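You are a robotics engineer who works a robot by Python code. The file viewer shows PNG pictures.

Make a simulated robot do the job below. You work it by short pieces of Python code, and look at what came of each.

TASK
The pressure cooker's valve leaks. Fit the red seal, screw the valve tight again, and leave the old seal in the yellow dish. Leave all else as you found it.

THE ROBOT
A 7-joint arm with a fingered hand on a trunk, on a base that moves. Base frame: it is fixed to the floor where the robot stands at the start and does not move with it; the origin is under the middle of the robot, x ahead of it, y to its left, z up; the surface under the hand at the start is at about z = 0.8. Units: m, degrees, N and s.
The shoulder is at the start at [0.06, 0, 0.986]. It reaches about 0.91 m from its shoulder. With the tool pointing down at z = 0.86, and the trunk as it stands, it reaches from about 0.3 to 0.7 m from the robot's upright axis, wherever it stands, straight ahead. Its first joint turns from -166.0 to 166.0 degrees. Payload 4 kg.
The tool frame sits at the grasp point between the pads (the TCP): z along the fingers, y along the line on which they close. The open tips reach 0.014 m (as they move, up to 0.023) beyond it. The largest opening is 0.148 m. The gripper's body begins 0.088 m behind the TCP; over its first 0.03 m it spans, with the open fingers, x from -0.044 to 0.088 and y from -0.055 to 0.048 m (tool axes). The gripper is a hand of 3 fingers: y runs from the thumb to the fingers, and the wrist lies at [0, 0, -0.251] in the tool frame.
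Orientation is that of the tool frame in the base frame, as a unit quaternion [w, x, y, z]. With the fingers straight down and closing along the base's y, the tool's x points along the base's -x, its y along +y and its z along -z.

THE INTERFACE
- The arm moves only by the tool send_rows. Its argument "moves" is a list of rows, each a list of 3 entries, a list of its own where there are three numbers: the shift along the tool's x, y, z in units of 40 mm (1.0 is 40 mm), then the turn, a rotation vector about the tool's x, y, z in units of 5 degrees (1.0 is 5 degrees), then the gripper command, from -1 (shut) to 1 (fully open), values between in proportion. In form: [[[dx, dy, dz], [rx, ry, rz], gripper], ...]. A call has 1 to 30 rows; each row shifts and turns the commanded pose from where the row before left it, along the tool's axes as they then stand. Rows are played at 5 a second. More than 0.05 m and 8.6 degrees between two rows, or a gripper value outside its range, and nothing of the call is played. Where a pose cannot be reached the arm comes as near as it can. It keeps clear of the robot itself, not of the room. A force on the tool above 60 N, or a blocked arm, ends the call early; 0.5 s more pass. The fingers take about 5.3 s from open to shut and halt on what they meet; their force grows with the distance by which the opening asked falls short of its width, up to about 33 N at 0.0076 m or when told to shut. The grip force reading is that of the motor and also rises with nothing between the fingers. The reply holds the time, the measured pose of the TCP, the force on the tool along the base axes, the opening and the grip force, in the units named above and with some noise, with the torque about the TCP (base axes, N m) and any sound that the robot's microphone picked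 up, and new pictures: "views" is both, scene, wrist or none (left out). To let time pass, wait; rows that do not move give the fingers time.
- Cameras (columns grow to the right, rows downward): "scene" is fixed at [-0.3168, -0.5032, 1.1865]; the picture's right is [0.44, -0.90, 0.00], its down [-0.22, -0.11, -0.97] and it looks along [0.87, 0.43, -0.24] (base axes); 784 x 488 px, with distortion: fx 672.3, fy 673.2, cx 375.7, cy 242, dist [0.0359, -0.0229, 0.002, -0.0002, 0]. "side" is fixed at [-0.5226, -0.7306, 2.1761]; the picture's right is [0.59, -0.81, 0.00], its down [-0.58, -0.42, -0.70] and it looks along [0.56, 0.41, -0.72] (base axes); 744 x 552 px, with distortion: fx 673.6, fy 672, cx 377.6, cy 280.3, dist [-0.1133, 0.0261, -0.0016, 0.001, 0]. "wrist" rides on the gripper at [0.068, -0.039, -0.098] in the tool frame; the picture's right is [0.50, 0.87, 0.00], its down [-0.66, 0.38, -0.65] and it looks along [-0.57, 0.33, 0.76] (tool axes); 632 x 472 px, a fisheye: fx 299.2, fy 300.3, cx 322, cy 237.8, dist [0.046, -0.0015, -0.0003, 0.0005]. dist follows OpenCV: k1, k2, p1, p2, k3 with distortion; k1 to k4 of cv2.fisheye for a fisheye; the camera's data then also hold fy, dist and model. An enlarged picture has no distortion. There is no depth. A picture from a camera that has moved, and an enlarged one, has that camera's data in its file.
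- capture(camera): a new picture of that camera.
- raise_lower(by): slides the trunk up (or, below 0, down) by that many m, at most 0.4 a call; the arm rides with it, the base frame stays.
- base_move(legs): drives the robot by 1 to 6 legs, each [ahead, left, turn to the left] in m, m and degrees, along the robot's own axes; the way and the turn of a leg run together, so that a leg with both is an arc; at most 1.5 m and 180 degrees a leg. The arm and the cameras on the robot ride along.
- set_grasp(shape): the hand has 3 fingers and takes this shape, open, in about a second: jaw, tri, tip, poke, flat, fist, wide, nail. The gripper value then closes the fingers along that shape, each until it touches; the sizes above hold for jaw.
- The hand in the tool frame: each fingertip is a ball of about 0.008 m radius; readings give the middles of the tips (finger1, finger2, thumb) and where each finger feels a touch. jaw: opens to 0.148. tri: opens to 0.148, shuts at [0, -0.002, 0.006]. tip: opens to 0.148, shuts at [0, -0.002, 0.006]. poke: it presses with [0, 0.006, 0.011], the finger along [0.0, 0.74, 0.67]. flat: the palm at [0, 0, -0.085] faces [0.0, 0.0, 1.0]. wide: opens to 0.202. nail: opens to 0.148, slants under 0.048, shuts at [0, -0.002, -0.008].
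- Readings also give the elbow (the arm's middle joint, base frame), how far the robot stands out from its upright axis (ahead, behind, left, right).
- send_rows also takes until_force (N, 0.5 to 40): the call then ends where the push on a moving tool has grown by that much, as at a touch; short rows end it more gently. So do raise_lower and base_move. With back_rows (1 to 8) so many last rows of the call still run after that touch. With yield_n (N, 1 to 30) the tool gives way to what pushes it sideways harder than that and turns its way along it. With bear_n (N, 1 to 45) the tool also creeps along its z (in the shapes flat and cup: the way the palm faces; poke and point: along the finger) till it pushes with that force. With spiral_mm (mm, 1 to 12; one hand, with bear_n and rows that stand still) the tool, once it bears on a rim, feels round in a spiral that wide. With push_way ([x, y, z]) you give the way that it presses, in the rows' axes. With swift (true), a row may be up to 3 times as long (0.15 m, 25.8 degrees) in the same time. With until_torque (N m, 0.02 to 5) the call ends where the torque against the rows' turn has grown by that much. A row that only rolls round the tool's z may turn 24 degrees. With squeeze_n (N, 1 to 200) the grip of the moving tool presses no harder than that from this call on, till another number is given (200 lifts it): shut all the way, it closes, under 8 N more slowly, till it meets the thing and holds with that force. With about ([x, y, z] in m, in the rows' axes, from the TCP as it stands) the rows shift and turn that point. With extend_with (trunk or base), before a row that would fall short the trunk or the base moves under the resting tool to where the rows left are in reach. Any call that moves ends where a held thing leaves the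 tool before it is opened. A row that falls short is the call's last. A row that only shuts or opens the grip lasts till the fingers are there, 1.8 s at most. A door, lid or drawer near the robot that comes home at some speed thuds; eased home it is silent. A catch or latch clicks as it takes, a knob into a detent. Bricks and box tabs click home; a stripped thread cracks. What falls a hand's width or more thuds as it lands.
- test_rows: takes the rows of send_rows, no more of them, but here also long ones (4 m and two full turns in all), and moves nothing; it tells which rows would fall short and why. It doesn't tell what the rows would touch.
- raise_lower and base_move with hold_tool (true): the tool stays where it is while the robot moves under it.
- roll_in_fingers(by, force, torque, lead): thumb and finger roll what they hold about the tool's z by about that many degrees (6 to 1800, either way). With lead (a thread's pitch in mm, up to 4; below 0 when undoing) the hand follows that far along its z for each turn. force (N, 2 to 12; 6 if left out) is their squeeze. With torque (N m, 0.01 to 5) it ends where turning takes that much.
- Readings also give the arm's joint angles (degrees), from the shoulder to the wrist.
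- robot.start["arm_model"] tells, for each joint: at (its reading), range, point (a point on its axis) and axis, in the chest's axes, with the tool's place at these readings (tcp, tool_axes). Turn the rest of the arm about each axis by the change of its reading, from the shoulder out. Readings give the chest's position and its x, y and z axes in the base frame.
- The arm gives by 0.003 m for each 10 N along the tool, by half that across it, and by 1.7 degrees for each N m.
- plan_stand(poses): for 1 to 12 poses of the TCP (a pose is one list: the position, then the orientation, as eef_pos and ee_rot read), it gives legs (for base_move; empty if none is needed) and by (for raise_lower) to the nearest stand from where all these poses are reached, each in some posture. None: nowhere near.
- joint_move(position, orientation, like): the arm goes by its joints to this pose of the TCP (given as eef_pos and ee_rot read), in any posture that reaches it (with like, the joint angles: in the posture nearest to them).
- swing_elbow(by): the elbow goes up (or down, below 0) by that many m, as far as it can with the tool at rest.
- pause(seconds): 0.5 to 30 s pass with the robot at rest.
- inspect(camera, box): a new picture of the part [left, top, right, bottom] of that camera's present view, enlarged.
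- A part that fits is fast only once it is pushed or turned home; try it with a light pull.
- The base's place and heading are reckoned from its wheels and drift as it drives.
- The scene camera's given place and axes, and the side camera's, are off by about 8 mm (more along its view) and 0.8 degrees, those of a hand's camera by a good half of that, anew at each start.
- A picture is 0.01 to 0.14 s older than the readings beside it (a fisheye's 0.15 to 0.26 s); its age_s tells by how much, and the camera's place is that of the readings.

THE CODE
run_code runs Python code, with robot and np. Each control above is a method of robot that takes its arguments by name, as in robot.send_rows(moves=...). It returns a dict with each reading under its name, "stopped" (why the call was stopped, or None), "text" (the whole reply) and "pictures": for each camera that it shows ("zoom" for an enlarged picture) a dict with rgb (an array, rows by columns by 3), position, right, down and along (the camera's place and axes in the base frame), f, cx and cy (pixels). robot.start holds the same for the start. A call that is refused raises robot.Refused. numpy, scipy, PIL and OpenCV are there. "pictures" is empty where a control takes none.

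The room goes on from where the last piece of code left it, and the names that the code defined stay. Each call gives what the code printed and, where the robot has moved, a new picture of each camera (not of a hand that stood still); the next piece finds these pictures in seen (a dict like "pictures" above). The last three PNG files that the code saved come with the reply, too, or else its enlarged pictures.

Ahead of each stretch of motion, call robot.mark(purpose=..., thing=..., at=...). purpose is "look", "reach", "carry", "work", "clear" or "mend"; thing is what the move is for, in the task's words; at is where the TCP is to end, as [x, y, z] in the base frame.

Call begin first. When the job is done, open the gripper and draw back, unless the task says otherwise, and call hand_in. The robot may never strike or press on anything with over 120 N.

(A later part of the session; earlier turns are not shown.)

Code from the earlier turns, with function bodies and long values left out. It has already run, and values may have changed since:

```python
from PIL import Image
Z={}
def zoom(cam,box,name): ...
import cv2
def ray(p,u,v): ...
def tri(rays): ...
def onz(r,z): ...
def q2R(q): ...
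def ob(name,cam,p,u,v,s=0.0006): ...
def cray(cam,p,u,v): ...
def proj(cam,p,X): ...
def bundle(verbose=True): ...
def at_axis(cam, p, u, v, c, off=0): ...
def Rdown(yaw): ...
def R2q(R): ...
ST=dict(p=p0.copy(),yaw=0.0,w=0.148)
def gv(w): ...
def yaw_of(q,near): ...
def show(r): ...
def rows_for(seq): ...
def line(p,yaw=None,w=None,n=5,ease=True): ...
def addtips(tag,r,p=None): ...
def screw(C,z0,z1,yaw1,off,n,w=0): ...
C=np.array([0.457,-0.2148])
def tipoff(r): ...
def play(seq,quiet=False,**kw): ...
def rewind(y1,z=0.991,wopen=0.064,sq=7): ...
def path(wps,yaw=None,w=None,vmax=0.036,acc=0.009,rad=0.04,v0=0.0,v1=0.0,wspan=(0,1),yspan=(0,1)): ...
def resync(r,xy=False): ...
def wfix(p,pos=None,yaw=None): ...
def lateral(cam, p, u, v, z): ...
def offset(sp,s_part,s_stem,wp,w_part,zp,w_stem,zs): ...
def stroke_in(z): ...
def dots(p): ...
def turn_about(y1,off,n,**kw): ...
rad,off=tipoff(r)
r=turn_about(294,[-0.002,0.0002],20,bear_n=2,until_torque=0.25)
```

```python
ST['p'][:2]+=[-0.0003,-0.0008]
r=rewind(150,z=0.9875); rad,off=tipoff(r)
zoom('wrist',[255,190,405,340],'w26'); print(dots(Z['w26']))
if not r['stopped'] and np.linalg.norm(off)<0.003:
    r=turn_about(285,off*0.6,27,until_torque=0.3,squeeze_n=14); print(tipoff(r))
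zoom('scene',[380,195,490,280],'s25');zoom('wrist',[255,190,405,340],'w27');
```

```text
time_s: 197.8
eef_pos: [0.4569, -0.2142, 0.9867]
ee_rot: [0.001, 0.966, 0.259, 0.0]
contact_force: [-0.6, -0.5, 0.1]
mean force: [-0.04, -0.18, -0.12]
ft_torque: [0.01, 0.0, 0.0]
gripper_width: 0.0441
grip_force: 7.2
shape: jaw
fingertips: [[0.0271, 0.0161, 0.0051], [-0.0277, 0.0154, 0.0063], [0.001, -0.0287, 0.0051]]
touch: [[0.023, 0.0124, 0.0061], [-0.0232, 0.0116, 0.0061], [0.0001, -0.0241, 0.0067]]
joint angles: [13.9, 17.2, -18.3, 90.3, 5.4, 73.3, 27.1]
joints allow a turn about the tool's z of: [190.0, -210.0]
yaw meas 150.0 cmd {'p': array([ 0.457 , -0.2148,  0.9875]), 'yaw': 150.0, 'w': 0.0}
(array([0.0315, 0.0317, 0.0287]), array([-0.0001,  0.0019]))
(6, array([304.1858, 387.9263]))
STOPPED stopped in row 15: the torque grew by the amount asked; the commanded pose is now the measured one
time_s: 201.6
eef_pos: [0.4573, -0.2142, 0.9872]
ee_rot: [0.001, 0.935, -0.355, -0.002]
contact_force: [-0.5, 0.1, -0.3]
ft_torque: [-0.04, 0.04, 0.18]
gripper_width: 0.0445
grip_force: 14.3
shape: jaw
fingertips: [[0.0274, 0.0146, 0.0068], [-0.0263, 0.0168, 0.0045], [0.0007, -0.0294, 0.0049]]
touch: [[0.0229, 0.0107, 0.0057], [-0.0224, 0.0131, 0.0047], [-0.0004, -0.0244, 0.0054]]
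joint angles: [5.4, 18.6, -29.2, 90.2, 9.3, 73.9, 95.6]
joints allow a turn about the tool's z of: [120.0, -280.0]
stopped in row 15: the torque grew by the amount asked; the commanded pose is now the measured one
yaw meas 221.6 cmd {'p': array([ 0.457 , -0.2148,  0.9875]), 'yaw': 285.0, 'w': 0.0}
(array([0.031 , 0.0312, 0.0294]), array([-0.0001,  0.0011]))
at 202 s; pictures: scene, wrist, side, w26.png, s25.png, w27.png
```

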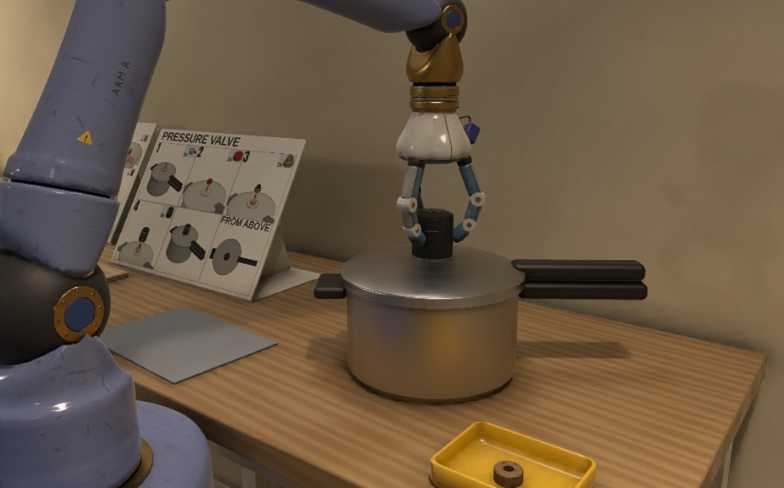

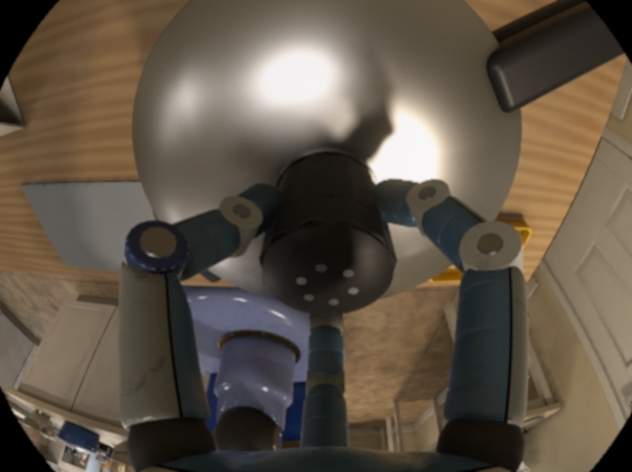

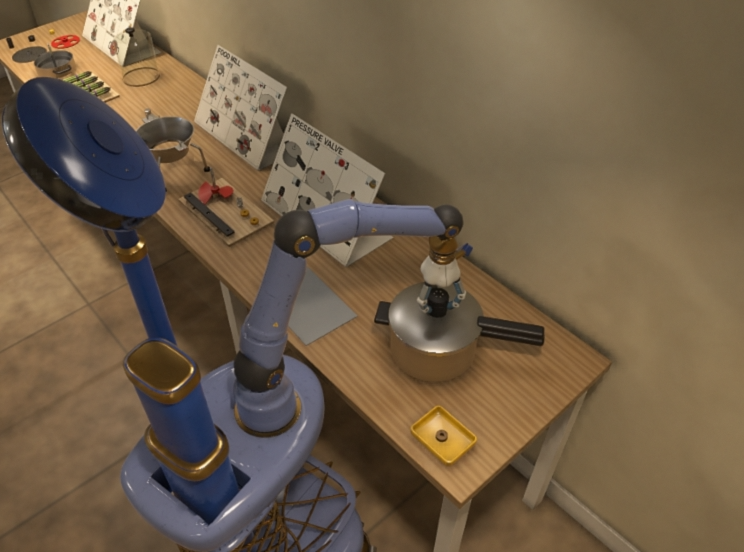

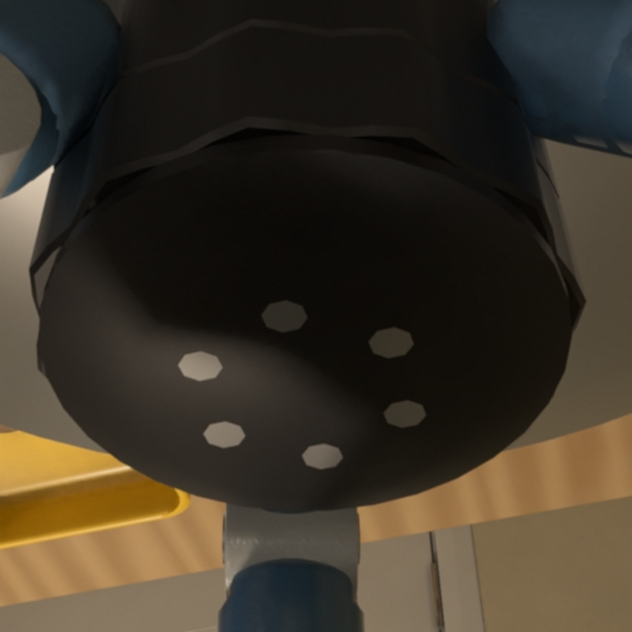

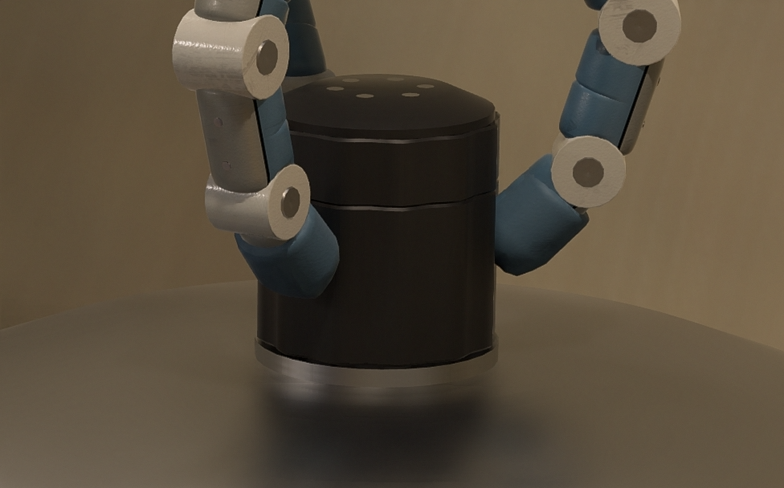

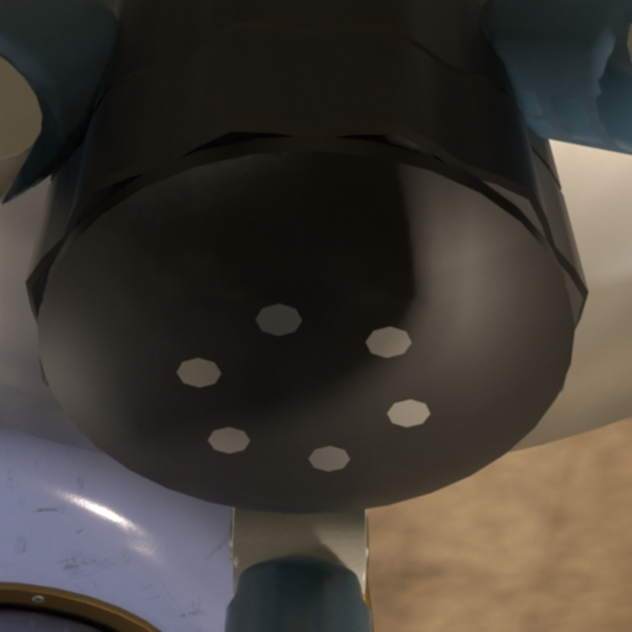

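```python
zoom('scene',[590,240,784,400],'s2b')
r=turn_about(ST['yaw']+16,[0,0.0008],10,until_torque=0.4,squeeze_n=18); print(tipoff(r))
zoom('scene',[380,195,490,280],'s26');zoom('wrist',[255,190,405,340],'w28');zoom('scene',[590,240,784,400],'s2c')
im=np.hstack([Z['b']['rgb'][40:420,230:530],Z['s25']['rgb'][40:420,230:530],Z['s26']['rgb'][40:420,230:530]])
im2=np.hstack([Z[k]['rgb'][40:200,120:420] for k in ['s2','s2b','s2c']])
im=(255*(np.vstack([im,im2])/255.)**0.6).astype(np.uint8)
Image.fromarray(cv2.resize(im,None,fx=1.5,fy=1.5,interpolation=cv2.INTER_CUBIC)).save('cmp.png')
```

```text
STOPPED stopped in row 9: the torque grew by the amount asked; the commanded pose is now the measured one
time_s: 204.4
eef_pos: [0.4573, -0.2132, 0.9856]
ee_rot: [0.001, 0.895, -0.446, -0.002]
contact_force: [-0.2, 1.0, -0.2]
ft_torque: [-0.09, -0.01, 0.46]
gripper_width: 0.0445
grip_force: 17.7
shape: jaw
fingertips: [[0.0272, 0.0136, 0.0061], [-0.025, 0.0125, 0.0047], [-0.001, -0.0276, 0.0051]]
touch: [[0.0244, 0.0111, 0.0058], [-0.0205, 0.0117, 0.005], [0.001, -0.0229, 0.005]]
joint angles: [3.9, 18.8, -31.1, 90.3, 9.9, 74.0, 106.6]
joints allow a turn about the tool's z of: [70.0, -290.0]
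stopped in row 9: the torque grew by the amount asked; the commanded pose is now the measured one
yaw meas 233.0 cmd {'p': array([ 0.4583, -0.215 ,  0.9875]), 'yaw': 237.5817359881933, 'w': 0.0}
(array([0.0304, 0.0279, 0.0276]), array([0.0014, 0.001 ]))
at 204 s; pictures: scene, wrist, side, w28.png, s2c.png, cmp.png
```

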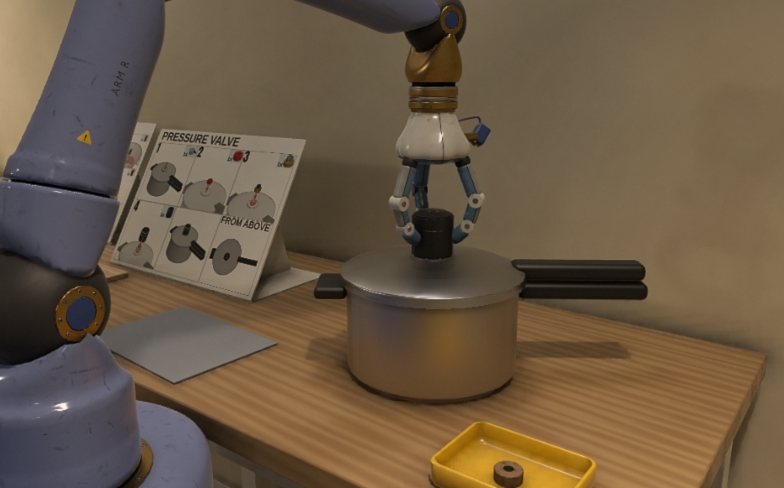

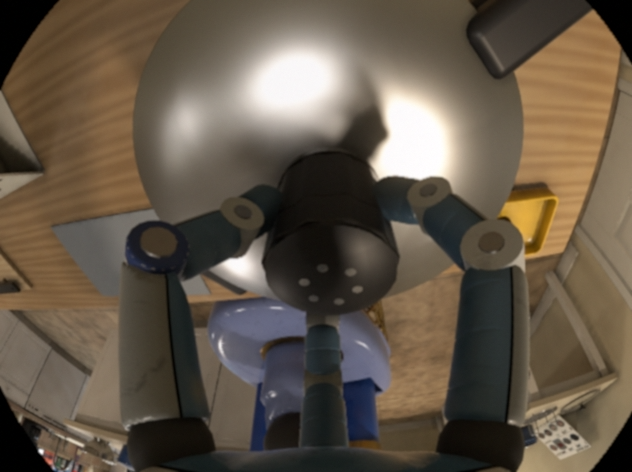

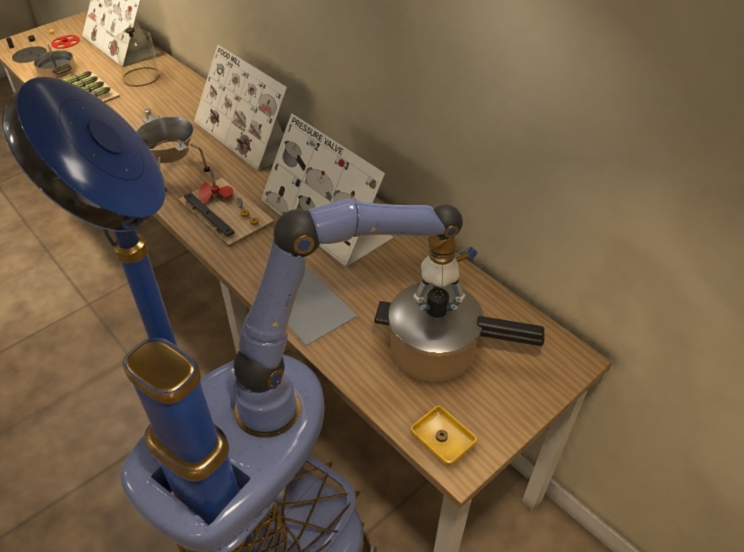

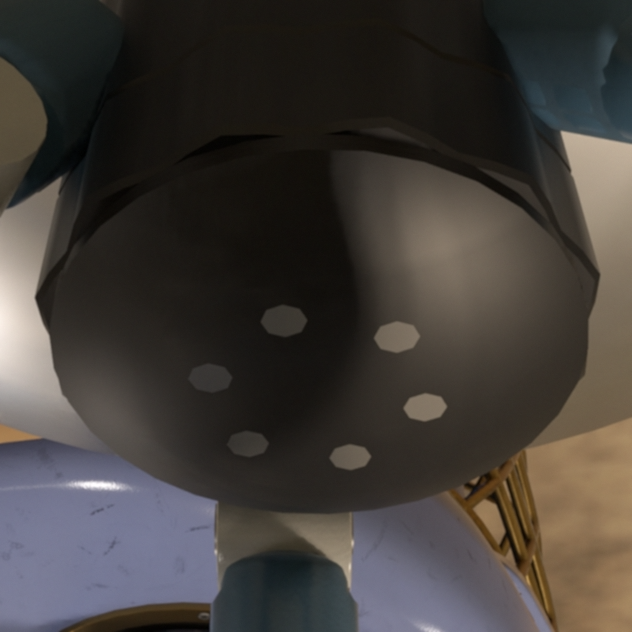

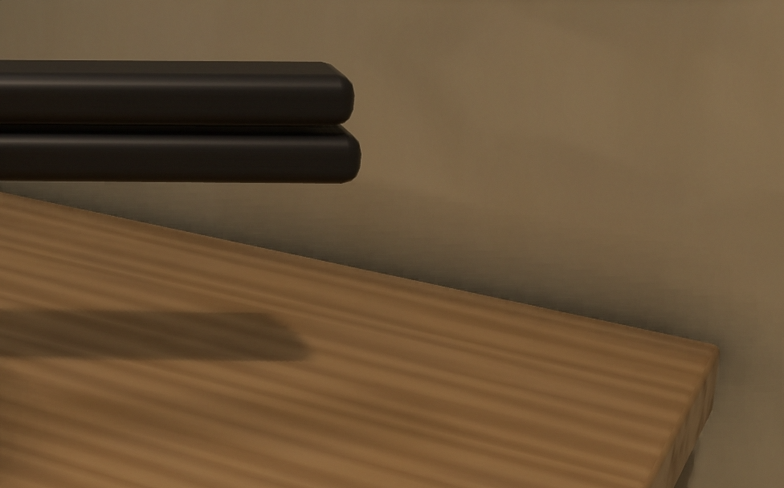

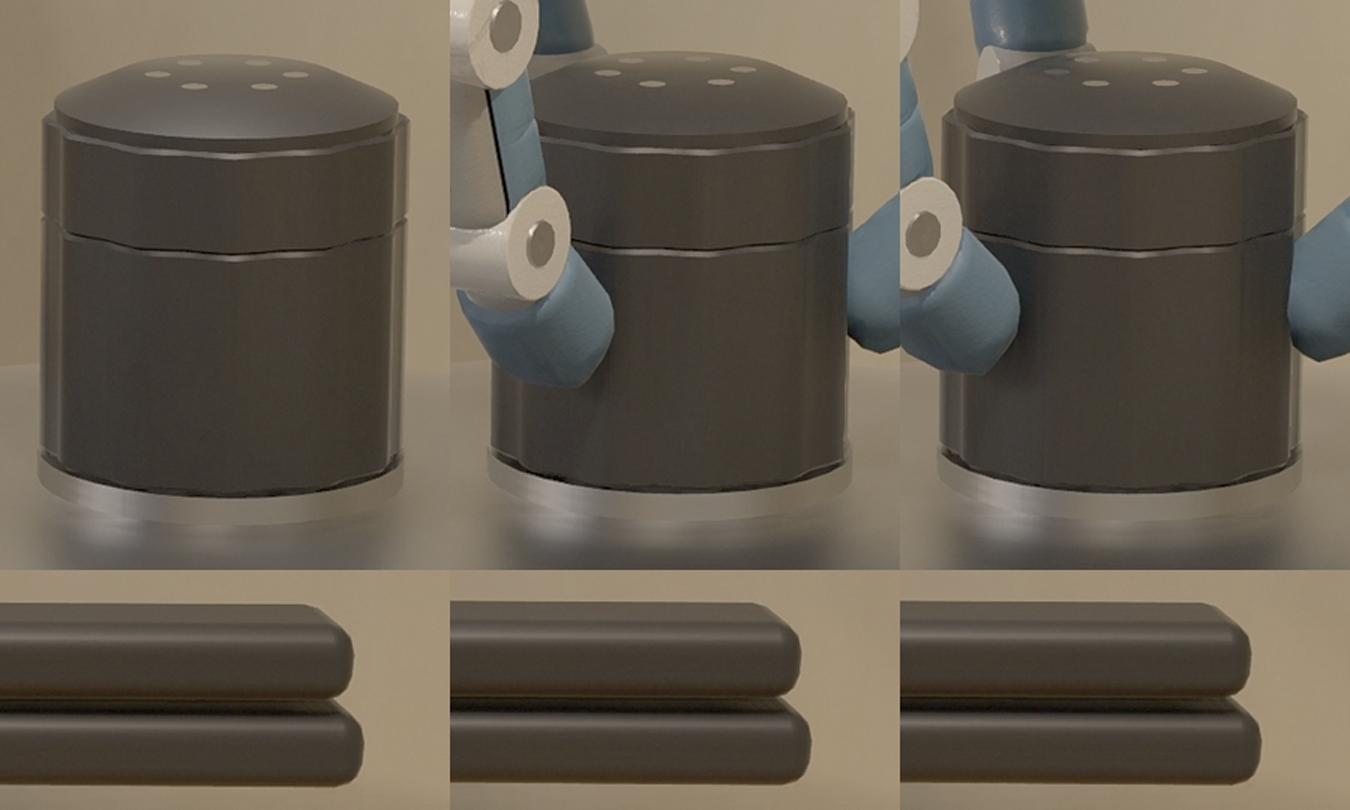

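```python
r=turn_about(ST['yaw']+10,[0.0005,0.0008],6,until_torque=0.35,squeeze_n=22); print(tipoff(r))
zoom('scene',[380,195,490,280],'s27');zoom('wrist',[255,190,405,340],'w29');zoom('scene',[590,240,784,400],'s2d')
def cmp(a,b):
    im=np.hstack([Z[k]['rgb'][40:420,230:530] for k in a]); im2=np.hstack([Z[k]['rgb'][40:200,120:420] for k in b])
    im=(255*(np.vstack([im,im2])/255.)**0.6).astype(np.uint8)
    Image.fromarray(cv2.resize(im,None,fx=1.5,fy=1.5,interpolation=cv2.INTER_CUBIC)).save('cmp.png')
cmp(['b','s26','s27'],['s2','s2c','s2d'])
```

```text
STOPPED stopped in row 4: the torque grew by the amount asked; the commanded pose is now the measured one
time_s: 206.0
eef_pos: [0.4576, -0.2117, 0.9856]
ee_rot: [0.004, 0.88, -0.475, -0.003]
contact_force: [1.1, 1.7, 0.9]
ft_torque: [-0.13, -0.01, 0.67]
gripper_width: 0.0444
grip_force: 21.6
shape: jaw
fingertips: [[0.0281, 0.0138, 0.0058], [-0.0243, 0.015, 0.0052], [-0.0002, -0.0269, 0.0054]]
touch: [[0.0255, 0.0112, 0.006], [-0.0193, 0.0136, 0.0047], [0.0013, -0.0216, 0.0052]]
joint angles: [3.1, 18.9, -31.7, 90.3, 9.8, 74.0, 110.5]
joints allow a turn about the tool's z of: [100.0, -300.0]
stopped in row 4: the torque grew by the amount asked; the commanded pose is now the measured one
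yaw meas 236.7 cmd {'p': array([ 0.4585, -0.2151,  0.9875]), 'yaw': 242.97663231295252, 'w': 0.0}
(array([0.0312, 0.0285, 0.0269]), array([0.0016, 0.002 ]))
at 206 s; pictures: scene, wrist, side, w29.png, s2d.png, cmp.png
```

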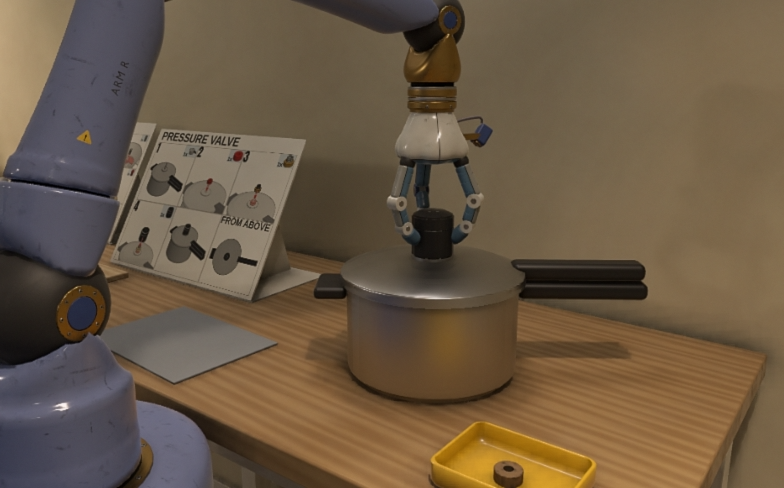

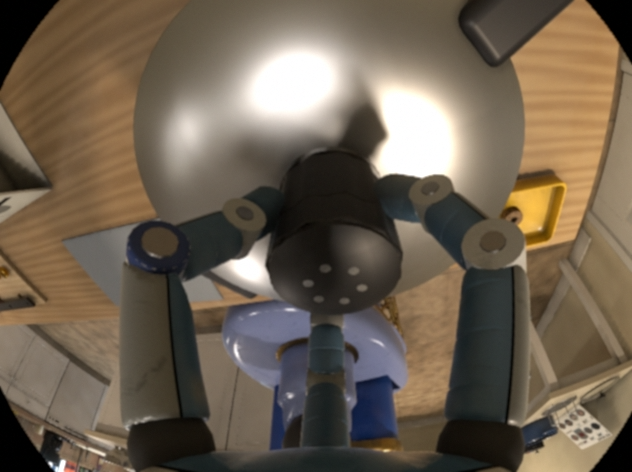

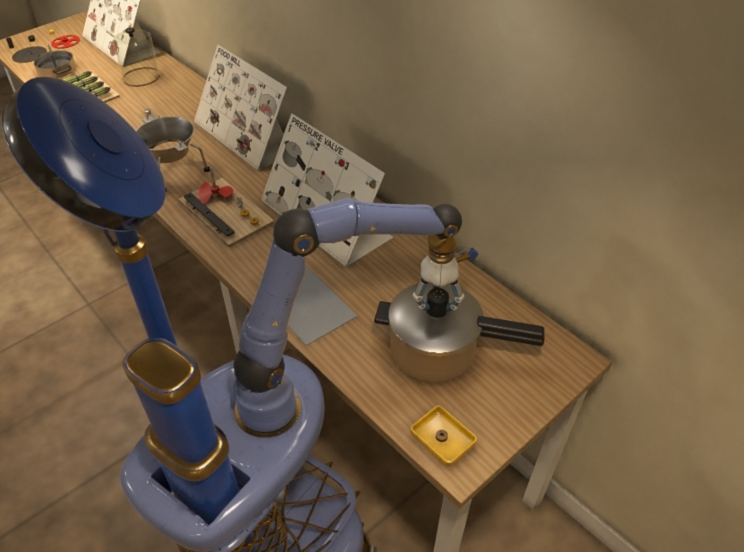

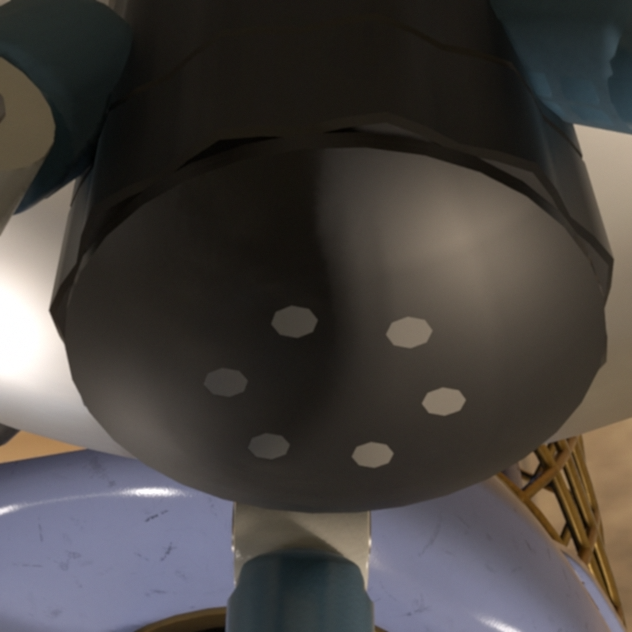

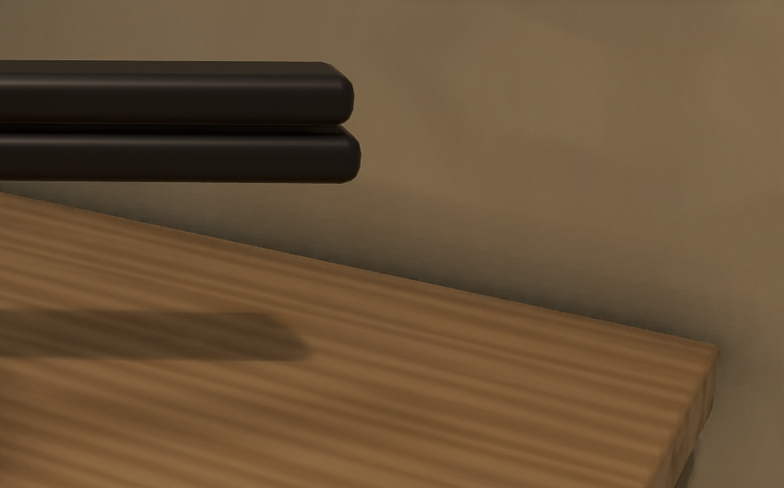

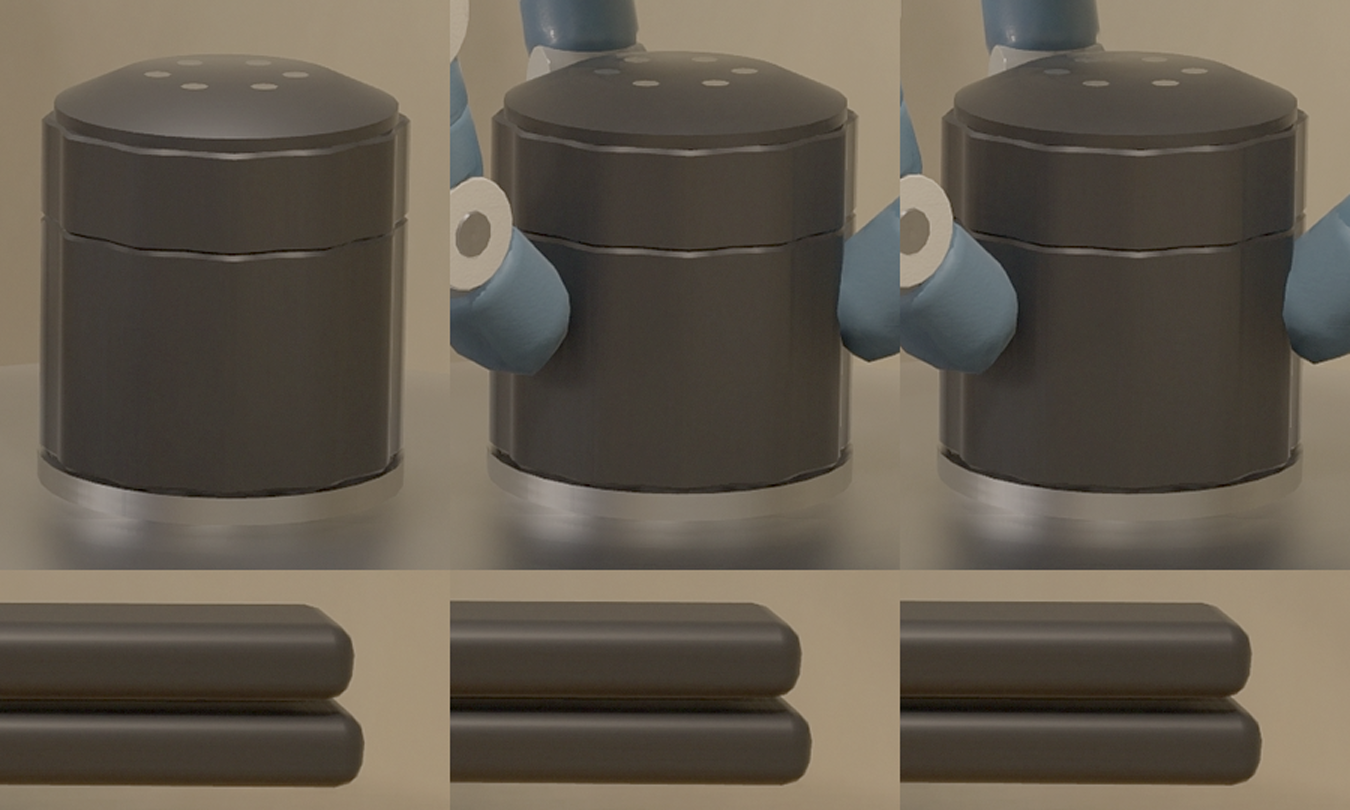

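```python
ST['p']=np.array([0.4575,-0.2125,0.986])
robot.mark(purpose='work',thing='valve cap',at=[0.4575,-0.2125,0.9875])
pp=ST['p']+[0,0,0.0016]; y=ST['yaw']
r=play([(pp,y,0)]*3)
fz=r.get('mean force',r['contact_force'])[2]
if fz<-2:
    robot.mark(purpose='clear',thing='valve cap',at=[0.39,-0.2,1.11])
    r=play([(pp,y,0.072)],quiet=True)
    r=play(path([[pp[0],pp[1],1.08],[0.39,-0.2,1.11]],w=0.148,rad=0.03,vmax=0.016,acc=0.005))
zoom('scene',[380,195,490,280],'s28');zoom('scene',[420,400,610,488],'s29');zoom('scene',[590,240,784,400],'s2e')
cmp(['b','s27','s28'],['s2','s2d','s2e'])
```

```text
time_s: 207.0
eef_pos: [0.4578, -0.2117, 0.986]
ee_rot: [0.003, 0.88, -0.475, -0.004]
contact_force: [3.1, 0.3, 0.3]
mean force: [2.19, 0.64, 0.04]
ft_torque: [-0.11, 0.03, 0.67]
gripper_width: 0.0442
grip_force: 22.0
shape: jaw
fingertips: [[0.0281, 0.0138, 0.0058], [-0.0243, 0.015, 0.0052], [-0.0002, -0.0269, 0.0054]]
touch: [[0.0252, 0.0123, 0.0058], [-0.0191, 0.0129, 0.0051], [0.0018, -0.022, 0.0054]]
joint angles: [3.1, 18.8, -31.7, 90.2, 9.8, 74.1, 110.5]
joints allow a turn about the tool's z of: [100.0, -300.0]
yaw meas 236.7 cmd {'p': array([ 0.4575, -0.2125,  0.9876]), 'yaw': 236.71834618616364, 'w': 0.0}
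at 207 s; pictures: scene, wrist, side, s29.png, s2e.png, cmp.png
```

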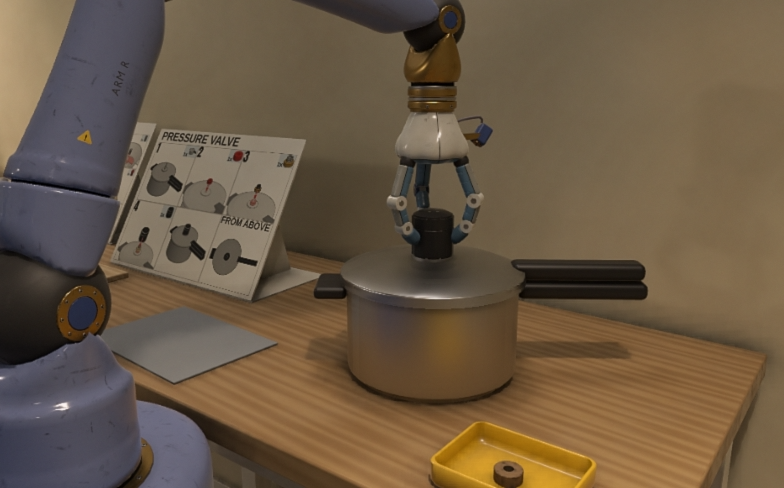

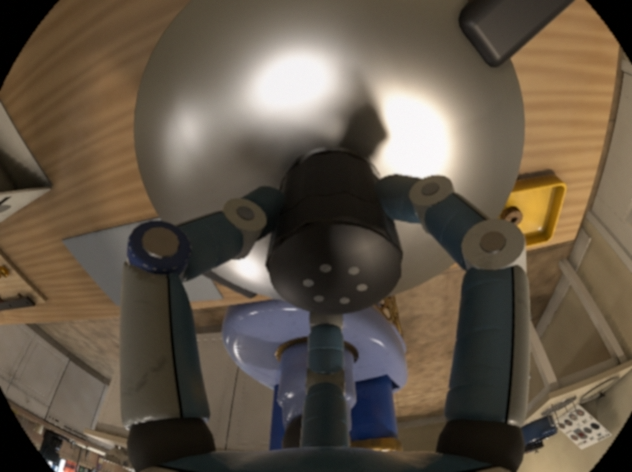

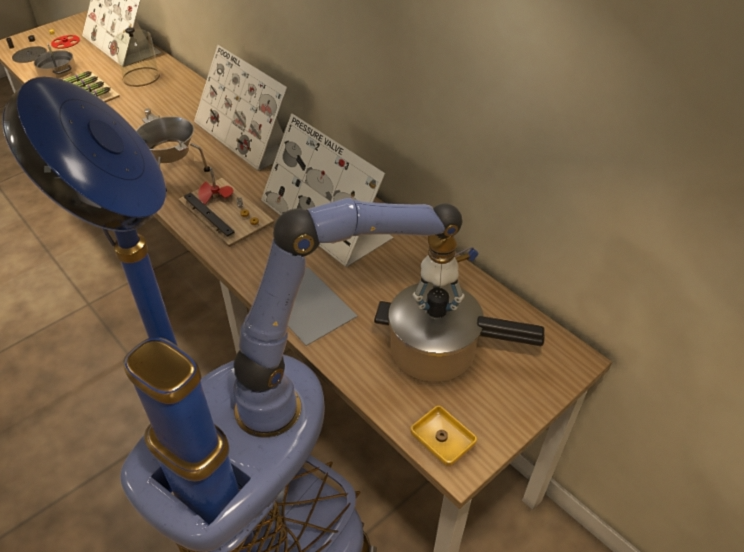

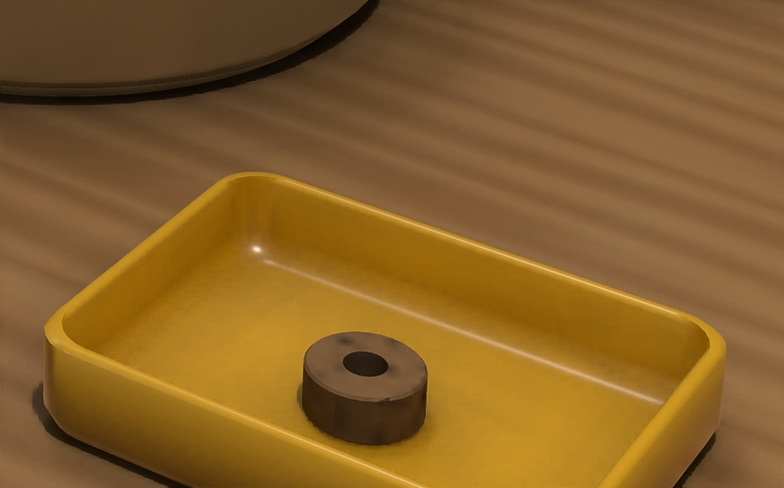

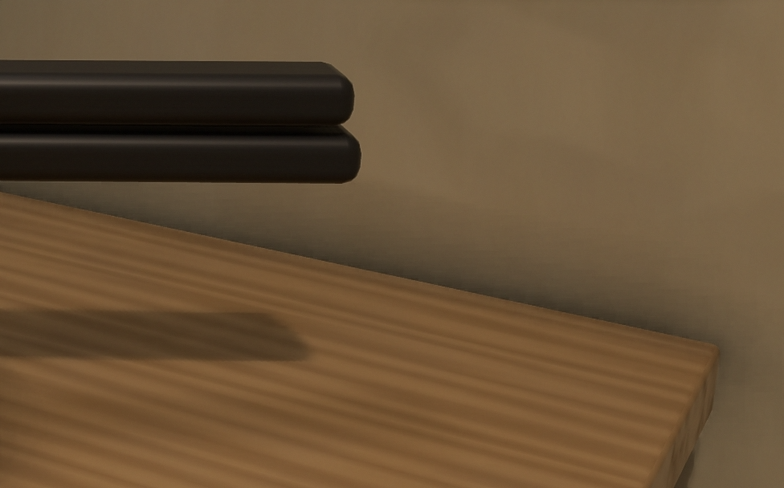

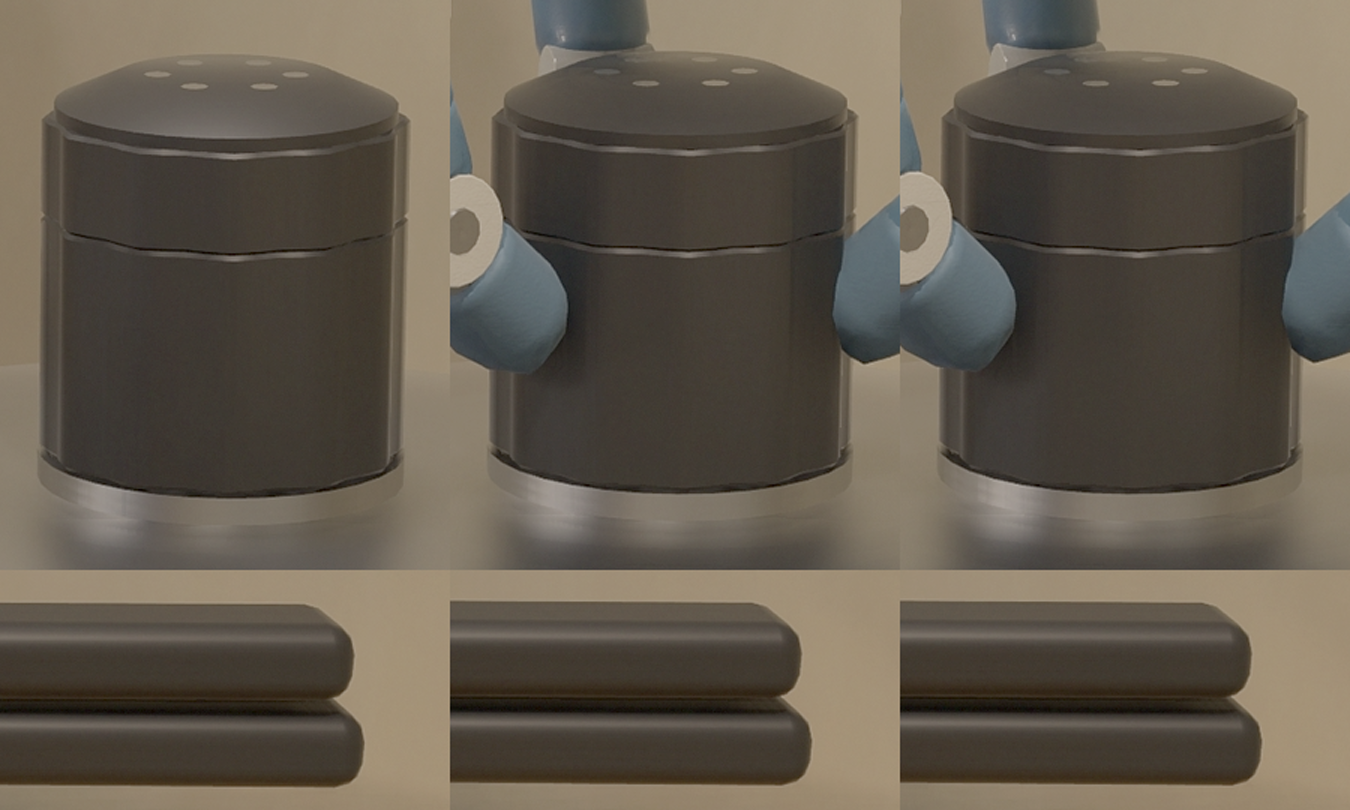

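```python
r=play(line(ST['p']+[0,0,0.005],n=5,ease=False),until_force=4)
if r['stopped'] or r['contact_force'][2]<-2:
    resync(r,xy=True); pp=ST['p'].copy()
    robot.mark(purpose='clear',thing='valve cap',at=[0.39,-0.2,1.11])
    r=play([(pp,y,0.072)],quiet=True)
    r=play(path([[pp[0],pp[1],1.08],[0.39,-0.2,1.11]],w=0.148,rad=0.03,vmax=0.016,acc=0.005))
zoom('scene',[380,195,490,280],'s28');zoom('scene',[590,240,784,400],'s2e');zoom('scene',[420,400,610,488],'s29')
cmp(['b','s27','s28'],['s2','s2d','s2e'])
```

```text
STOPPED stopped in row 4: the force on the tool changed by as much as was asked; the commanded pose now lies on the row's line, as far along as the tool got
time_s: 208.4
eef_pos: [0.458, -0.212, 0.986]
ee_rot: [0.004, 0.884, -0.468, -0.004]
contact_force: [3.3, -0.9, -0.8]
ft_torque: [-0.05, -0.01, 0.66]
gripper_width: 0.0438
grip_force: 21.9
shape: jaw
fingertips: [[0.028, 0.016, 0.0054], [-0.0248, 0.0131, 0.0051], [0.0, -0.0254, 0.0053]]
touch: [[0.0242, 0.0131, 0.0059], [-0.0191, 0.0115, 0.0058], [0.0007, -0.0224, 0.0046]]
joint angles: [3.2, 19.0, -31.6, 90.1, 9.7, 74.2, 109.8]
joints allow a turn about the tool's z of: [100.0, -300.0]
stopped in row 4: the force on the tool changed by as much as was asked; the commanded pose now lies on the row's line, as far along as the tool got
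yaw meas 235.8 cmd {'p': array([ 0.4575, -0.2125,  0.9926]), 'yaw': 236.71834618616364, 'w': 0.0}
measured [ 0.459  -0.211   0.9857] cmd [ 0.4575 -0.2125  0.9926]
time_s: 213.9
eef_pos: [0.3892, -0.2041, 1.1118]
ee_rot: [0.005, 0.888, -0.459, -0.005]
contact_force: [0.4, 0.8, -0.3]
ft_torque: [-0.02, -0.01, 0.0]
gripper_width: 0.1467
grip_force: 0.0
shape: jaw
fingertips: [[0.0713, 0.0406, 0.006], [-0.0702, 0.0404, 0.0055], [-0.0004, -0.0824, 0.0061]]
joint angles: [1.9, 6.0, -32.8, 83.0, 2.7, 92.3, 110.3]
joints allow a turn about the tool's z of: [60.0, -280.0]
yaw meas 234.7 cmd {'p': array([ 0.39, -0.2 ,  1.11]), 'yaw': 236.71834618616364, 'w': 0.148}
at 214 s; pictures: scene, wrist, side, s2e.png, s29.png, cmp.png
```

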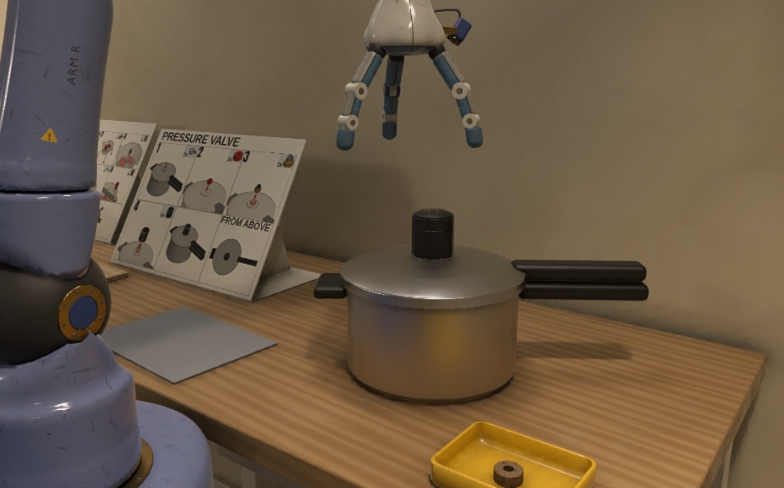

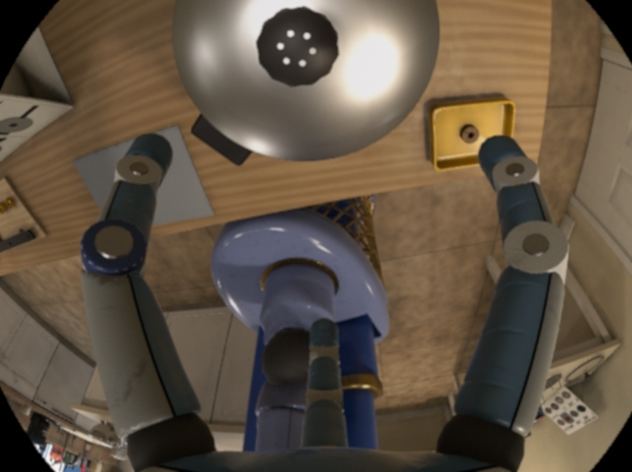

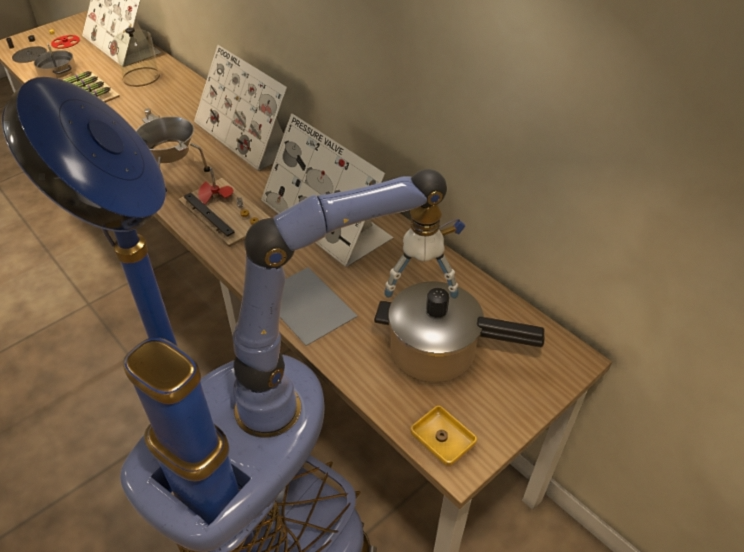

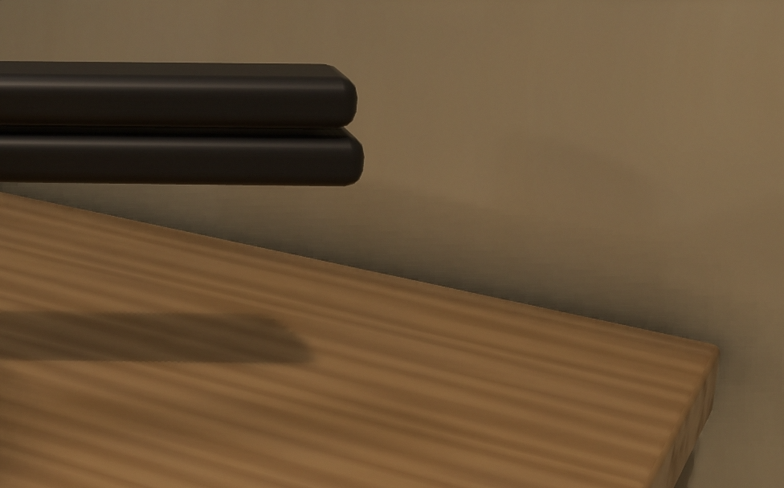

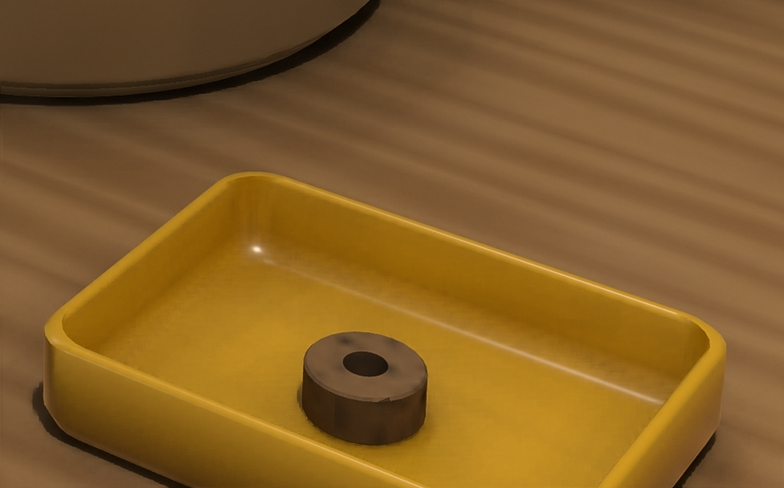

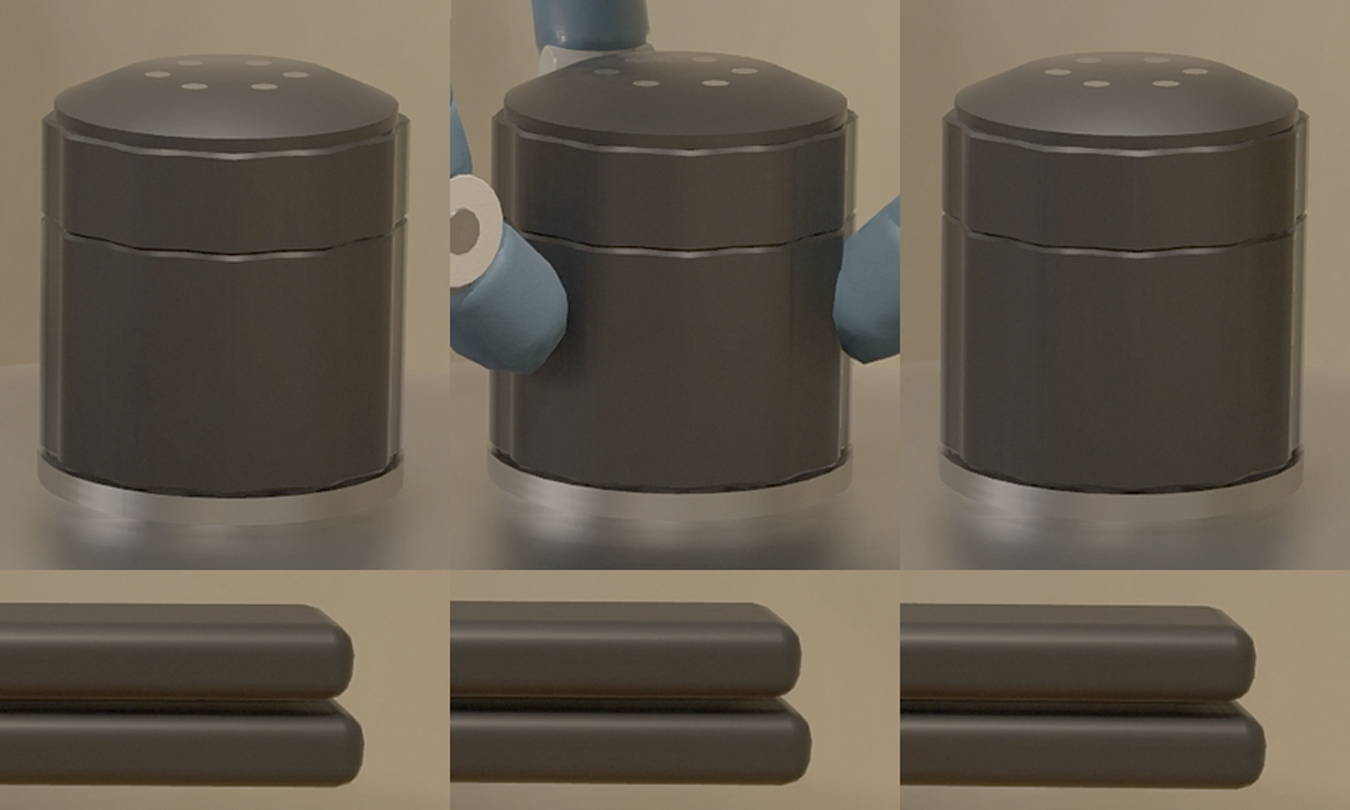

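Request:
hand_in()

```text
Handed in.
```

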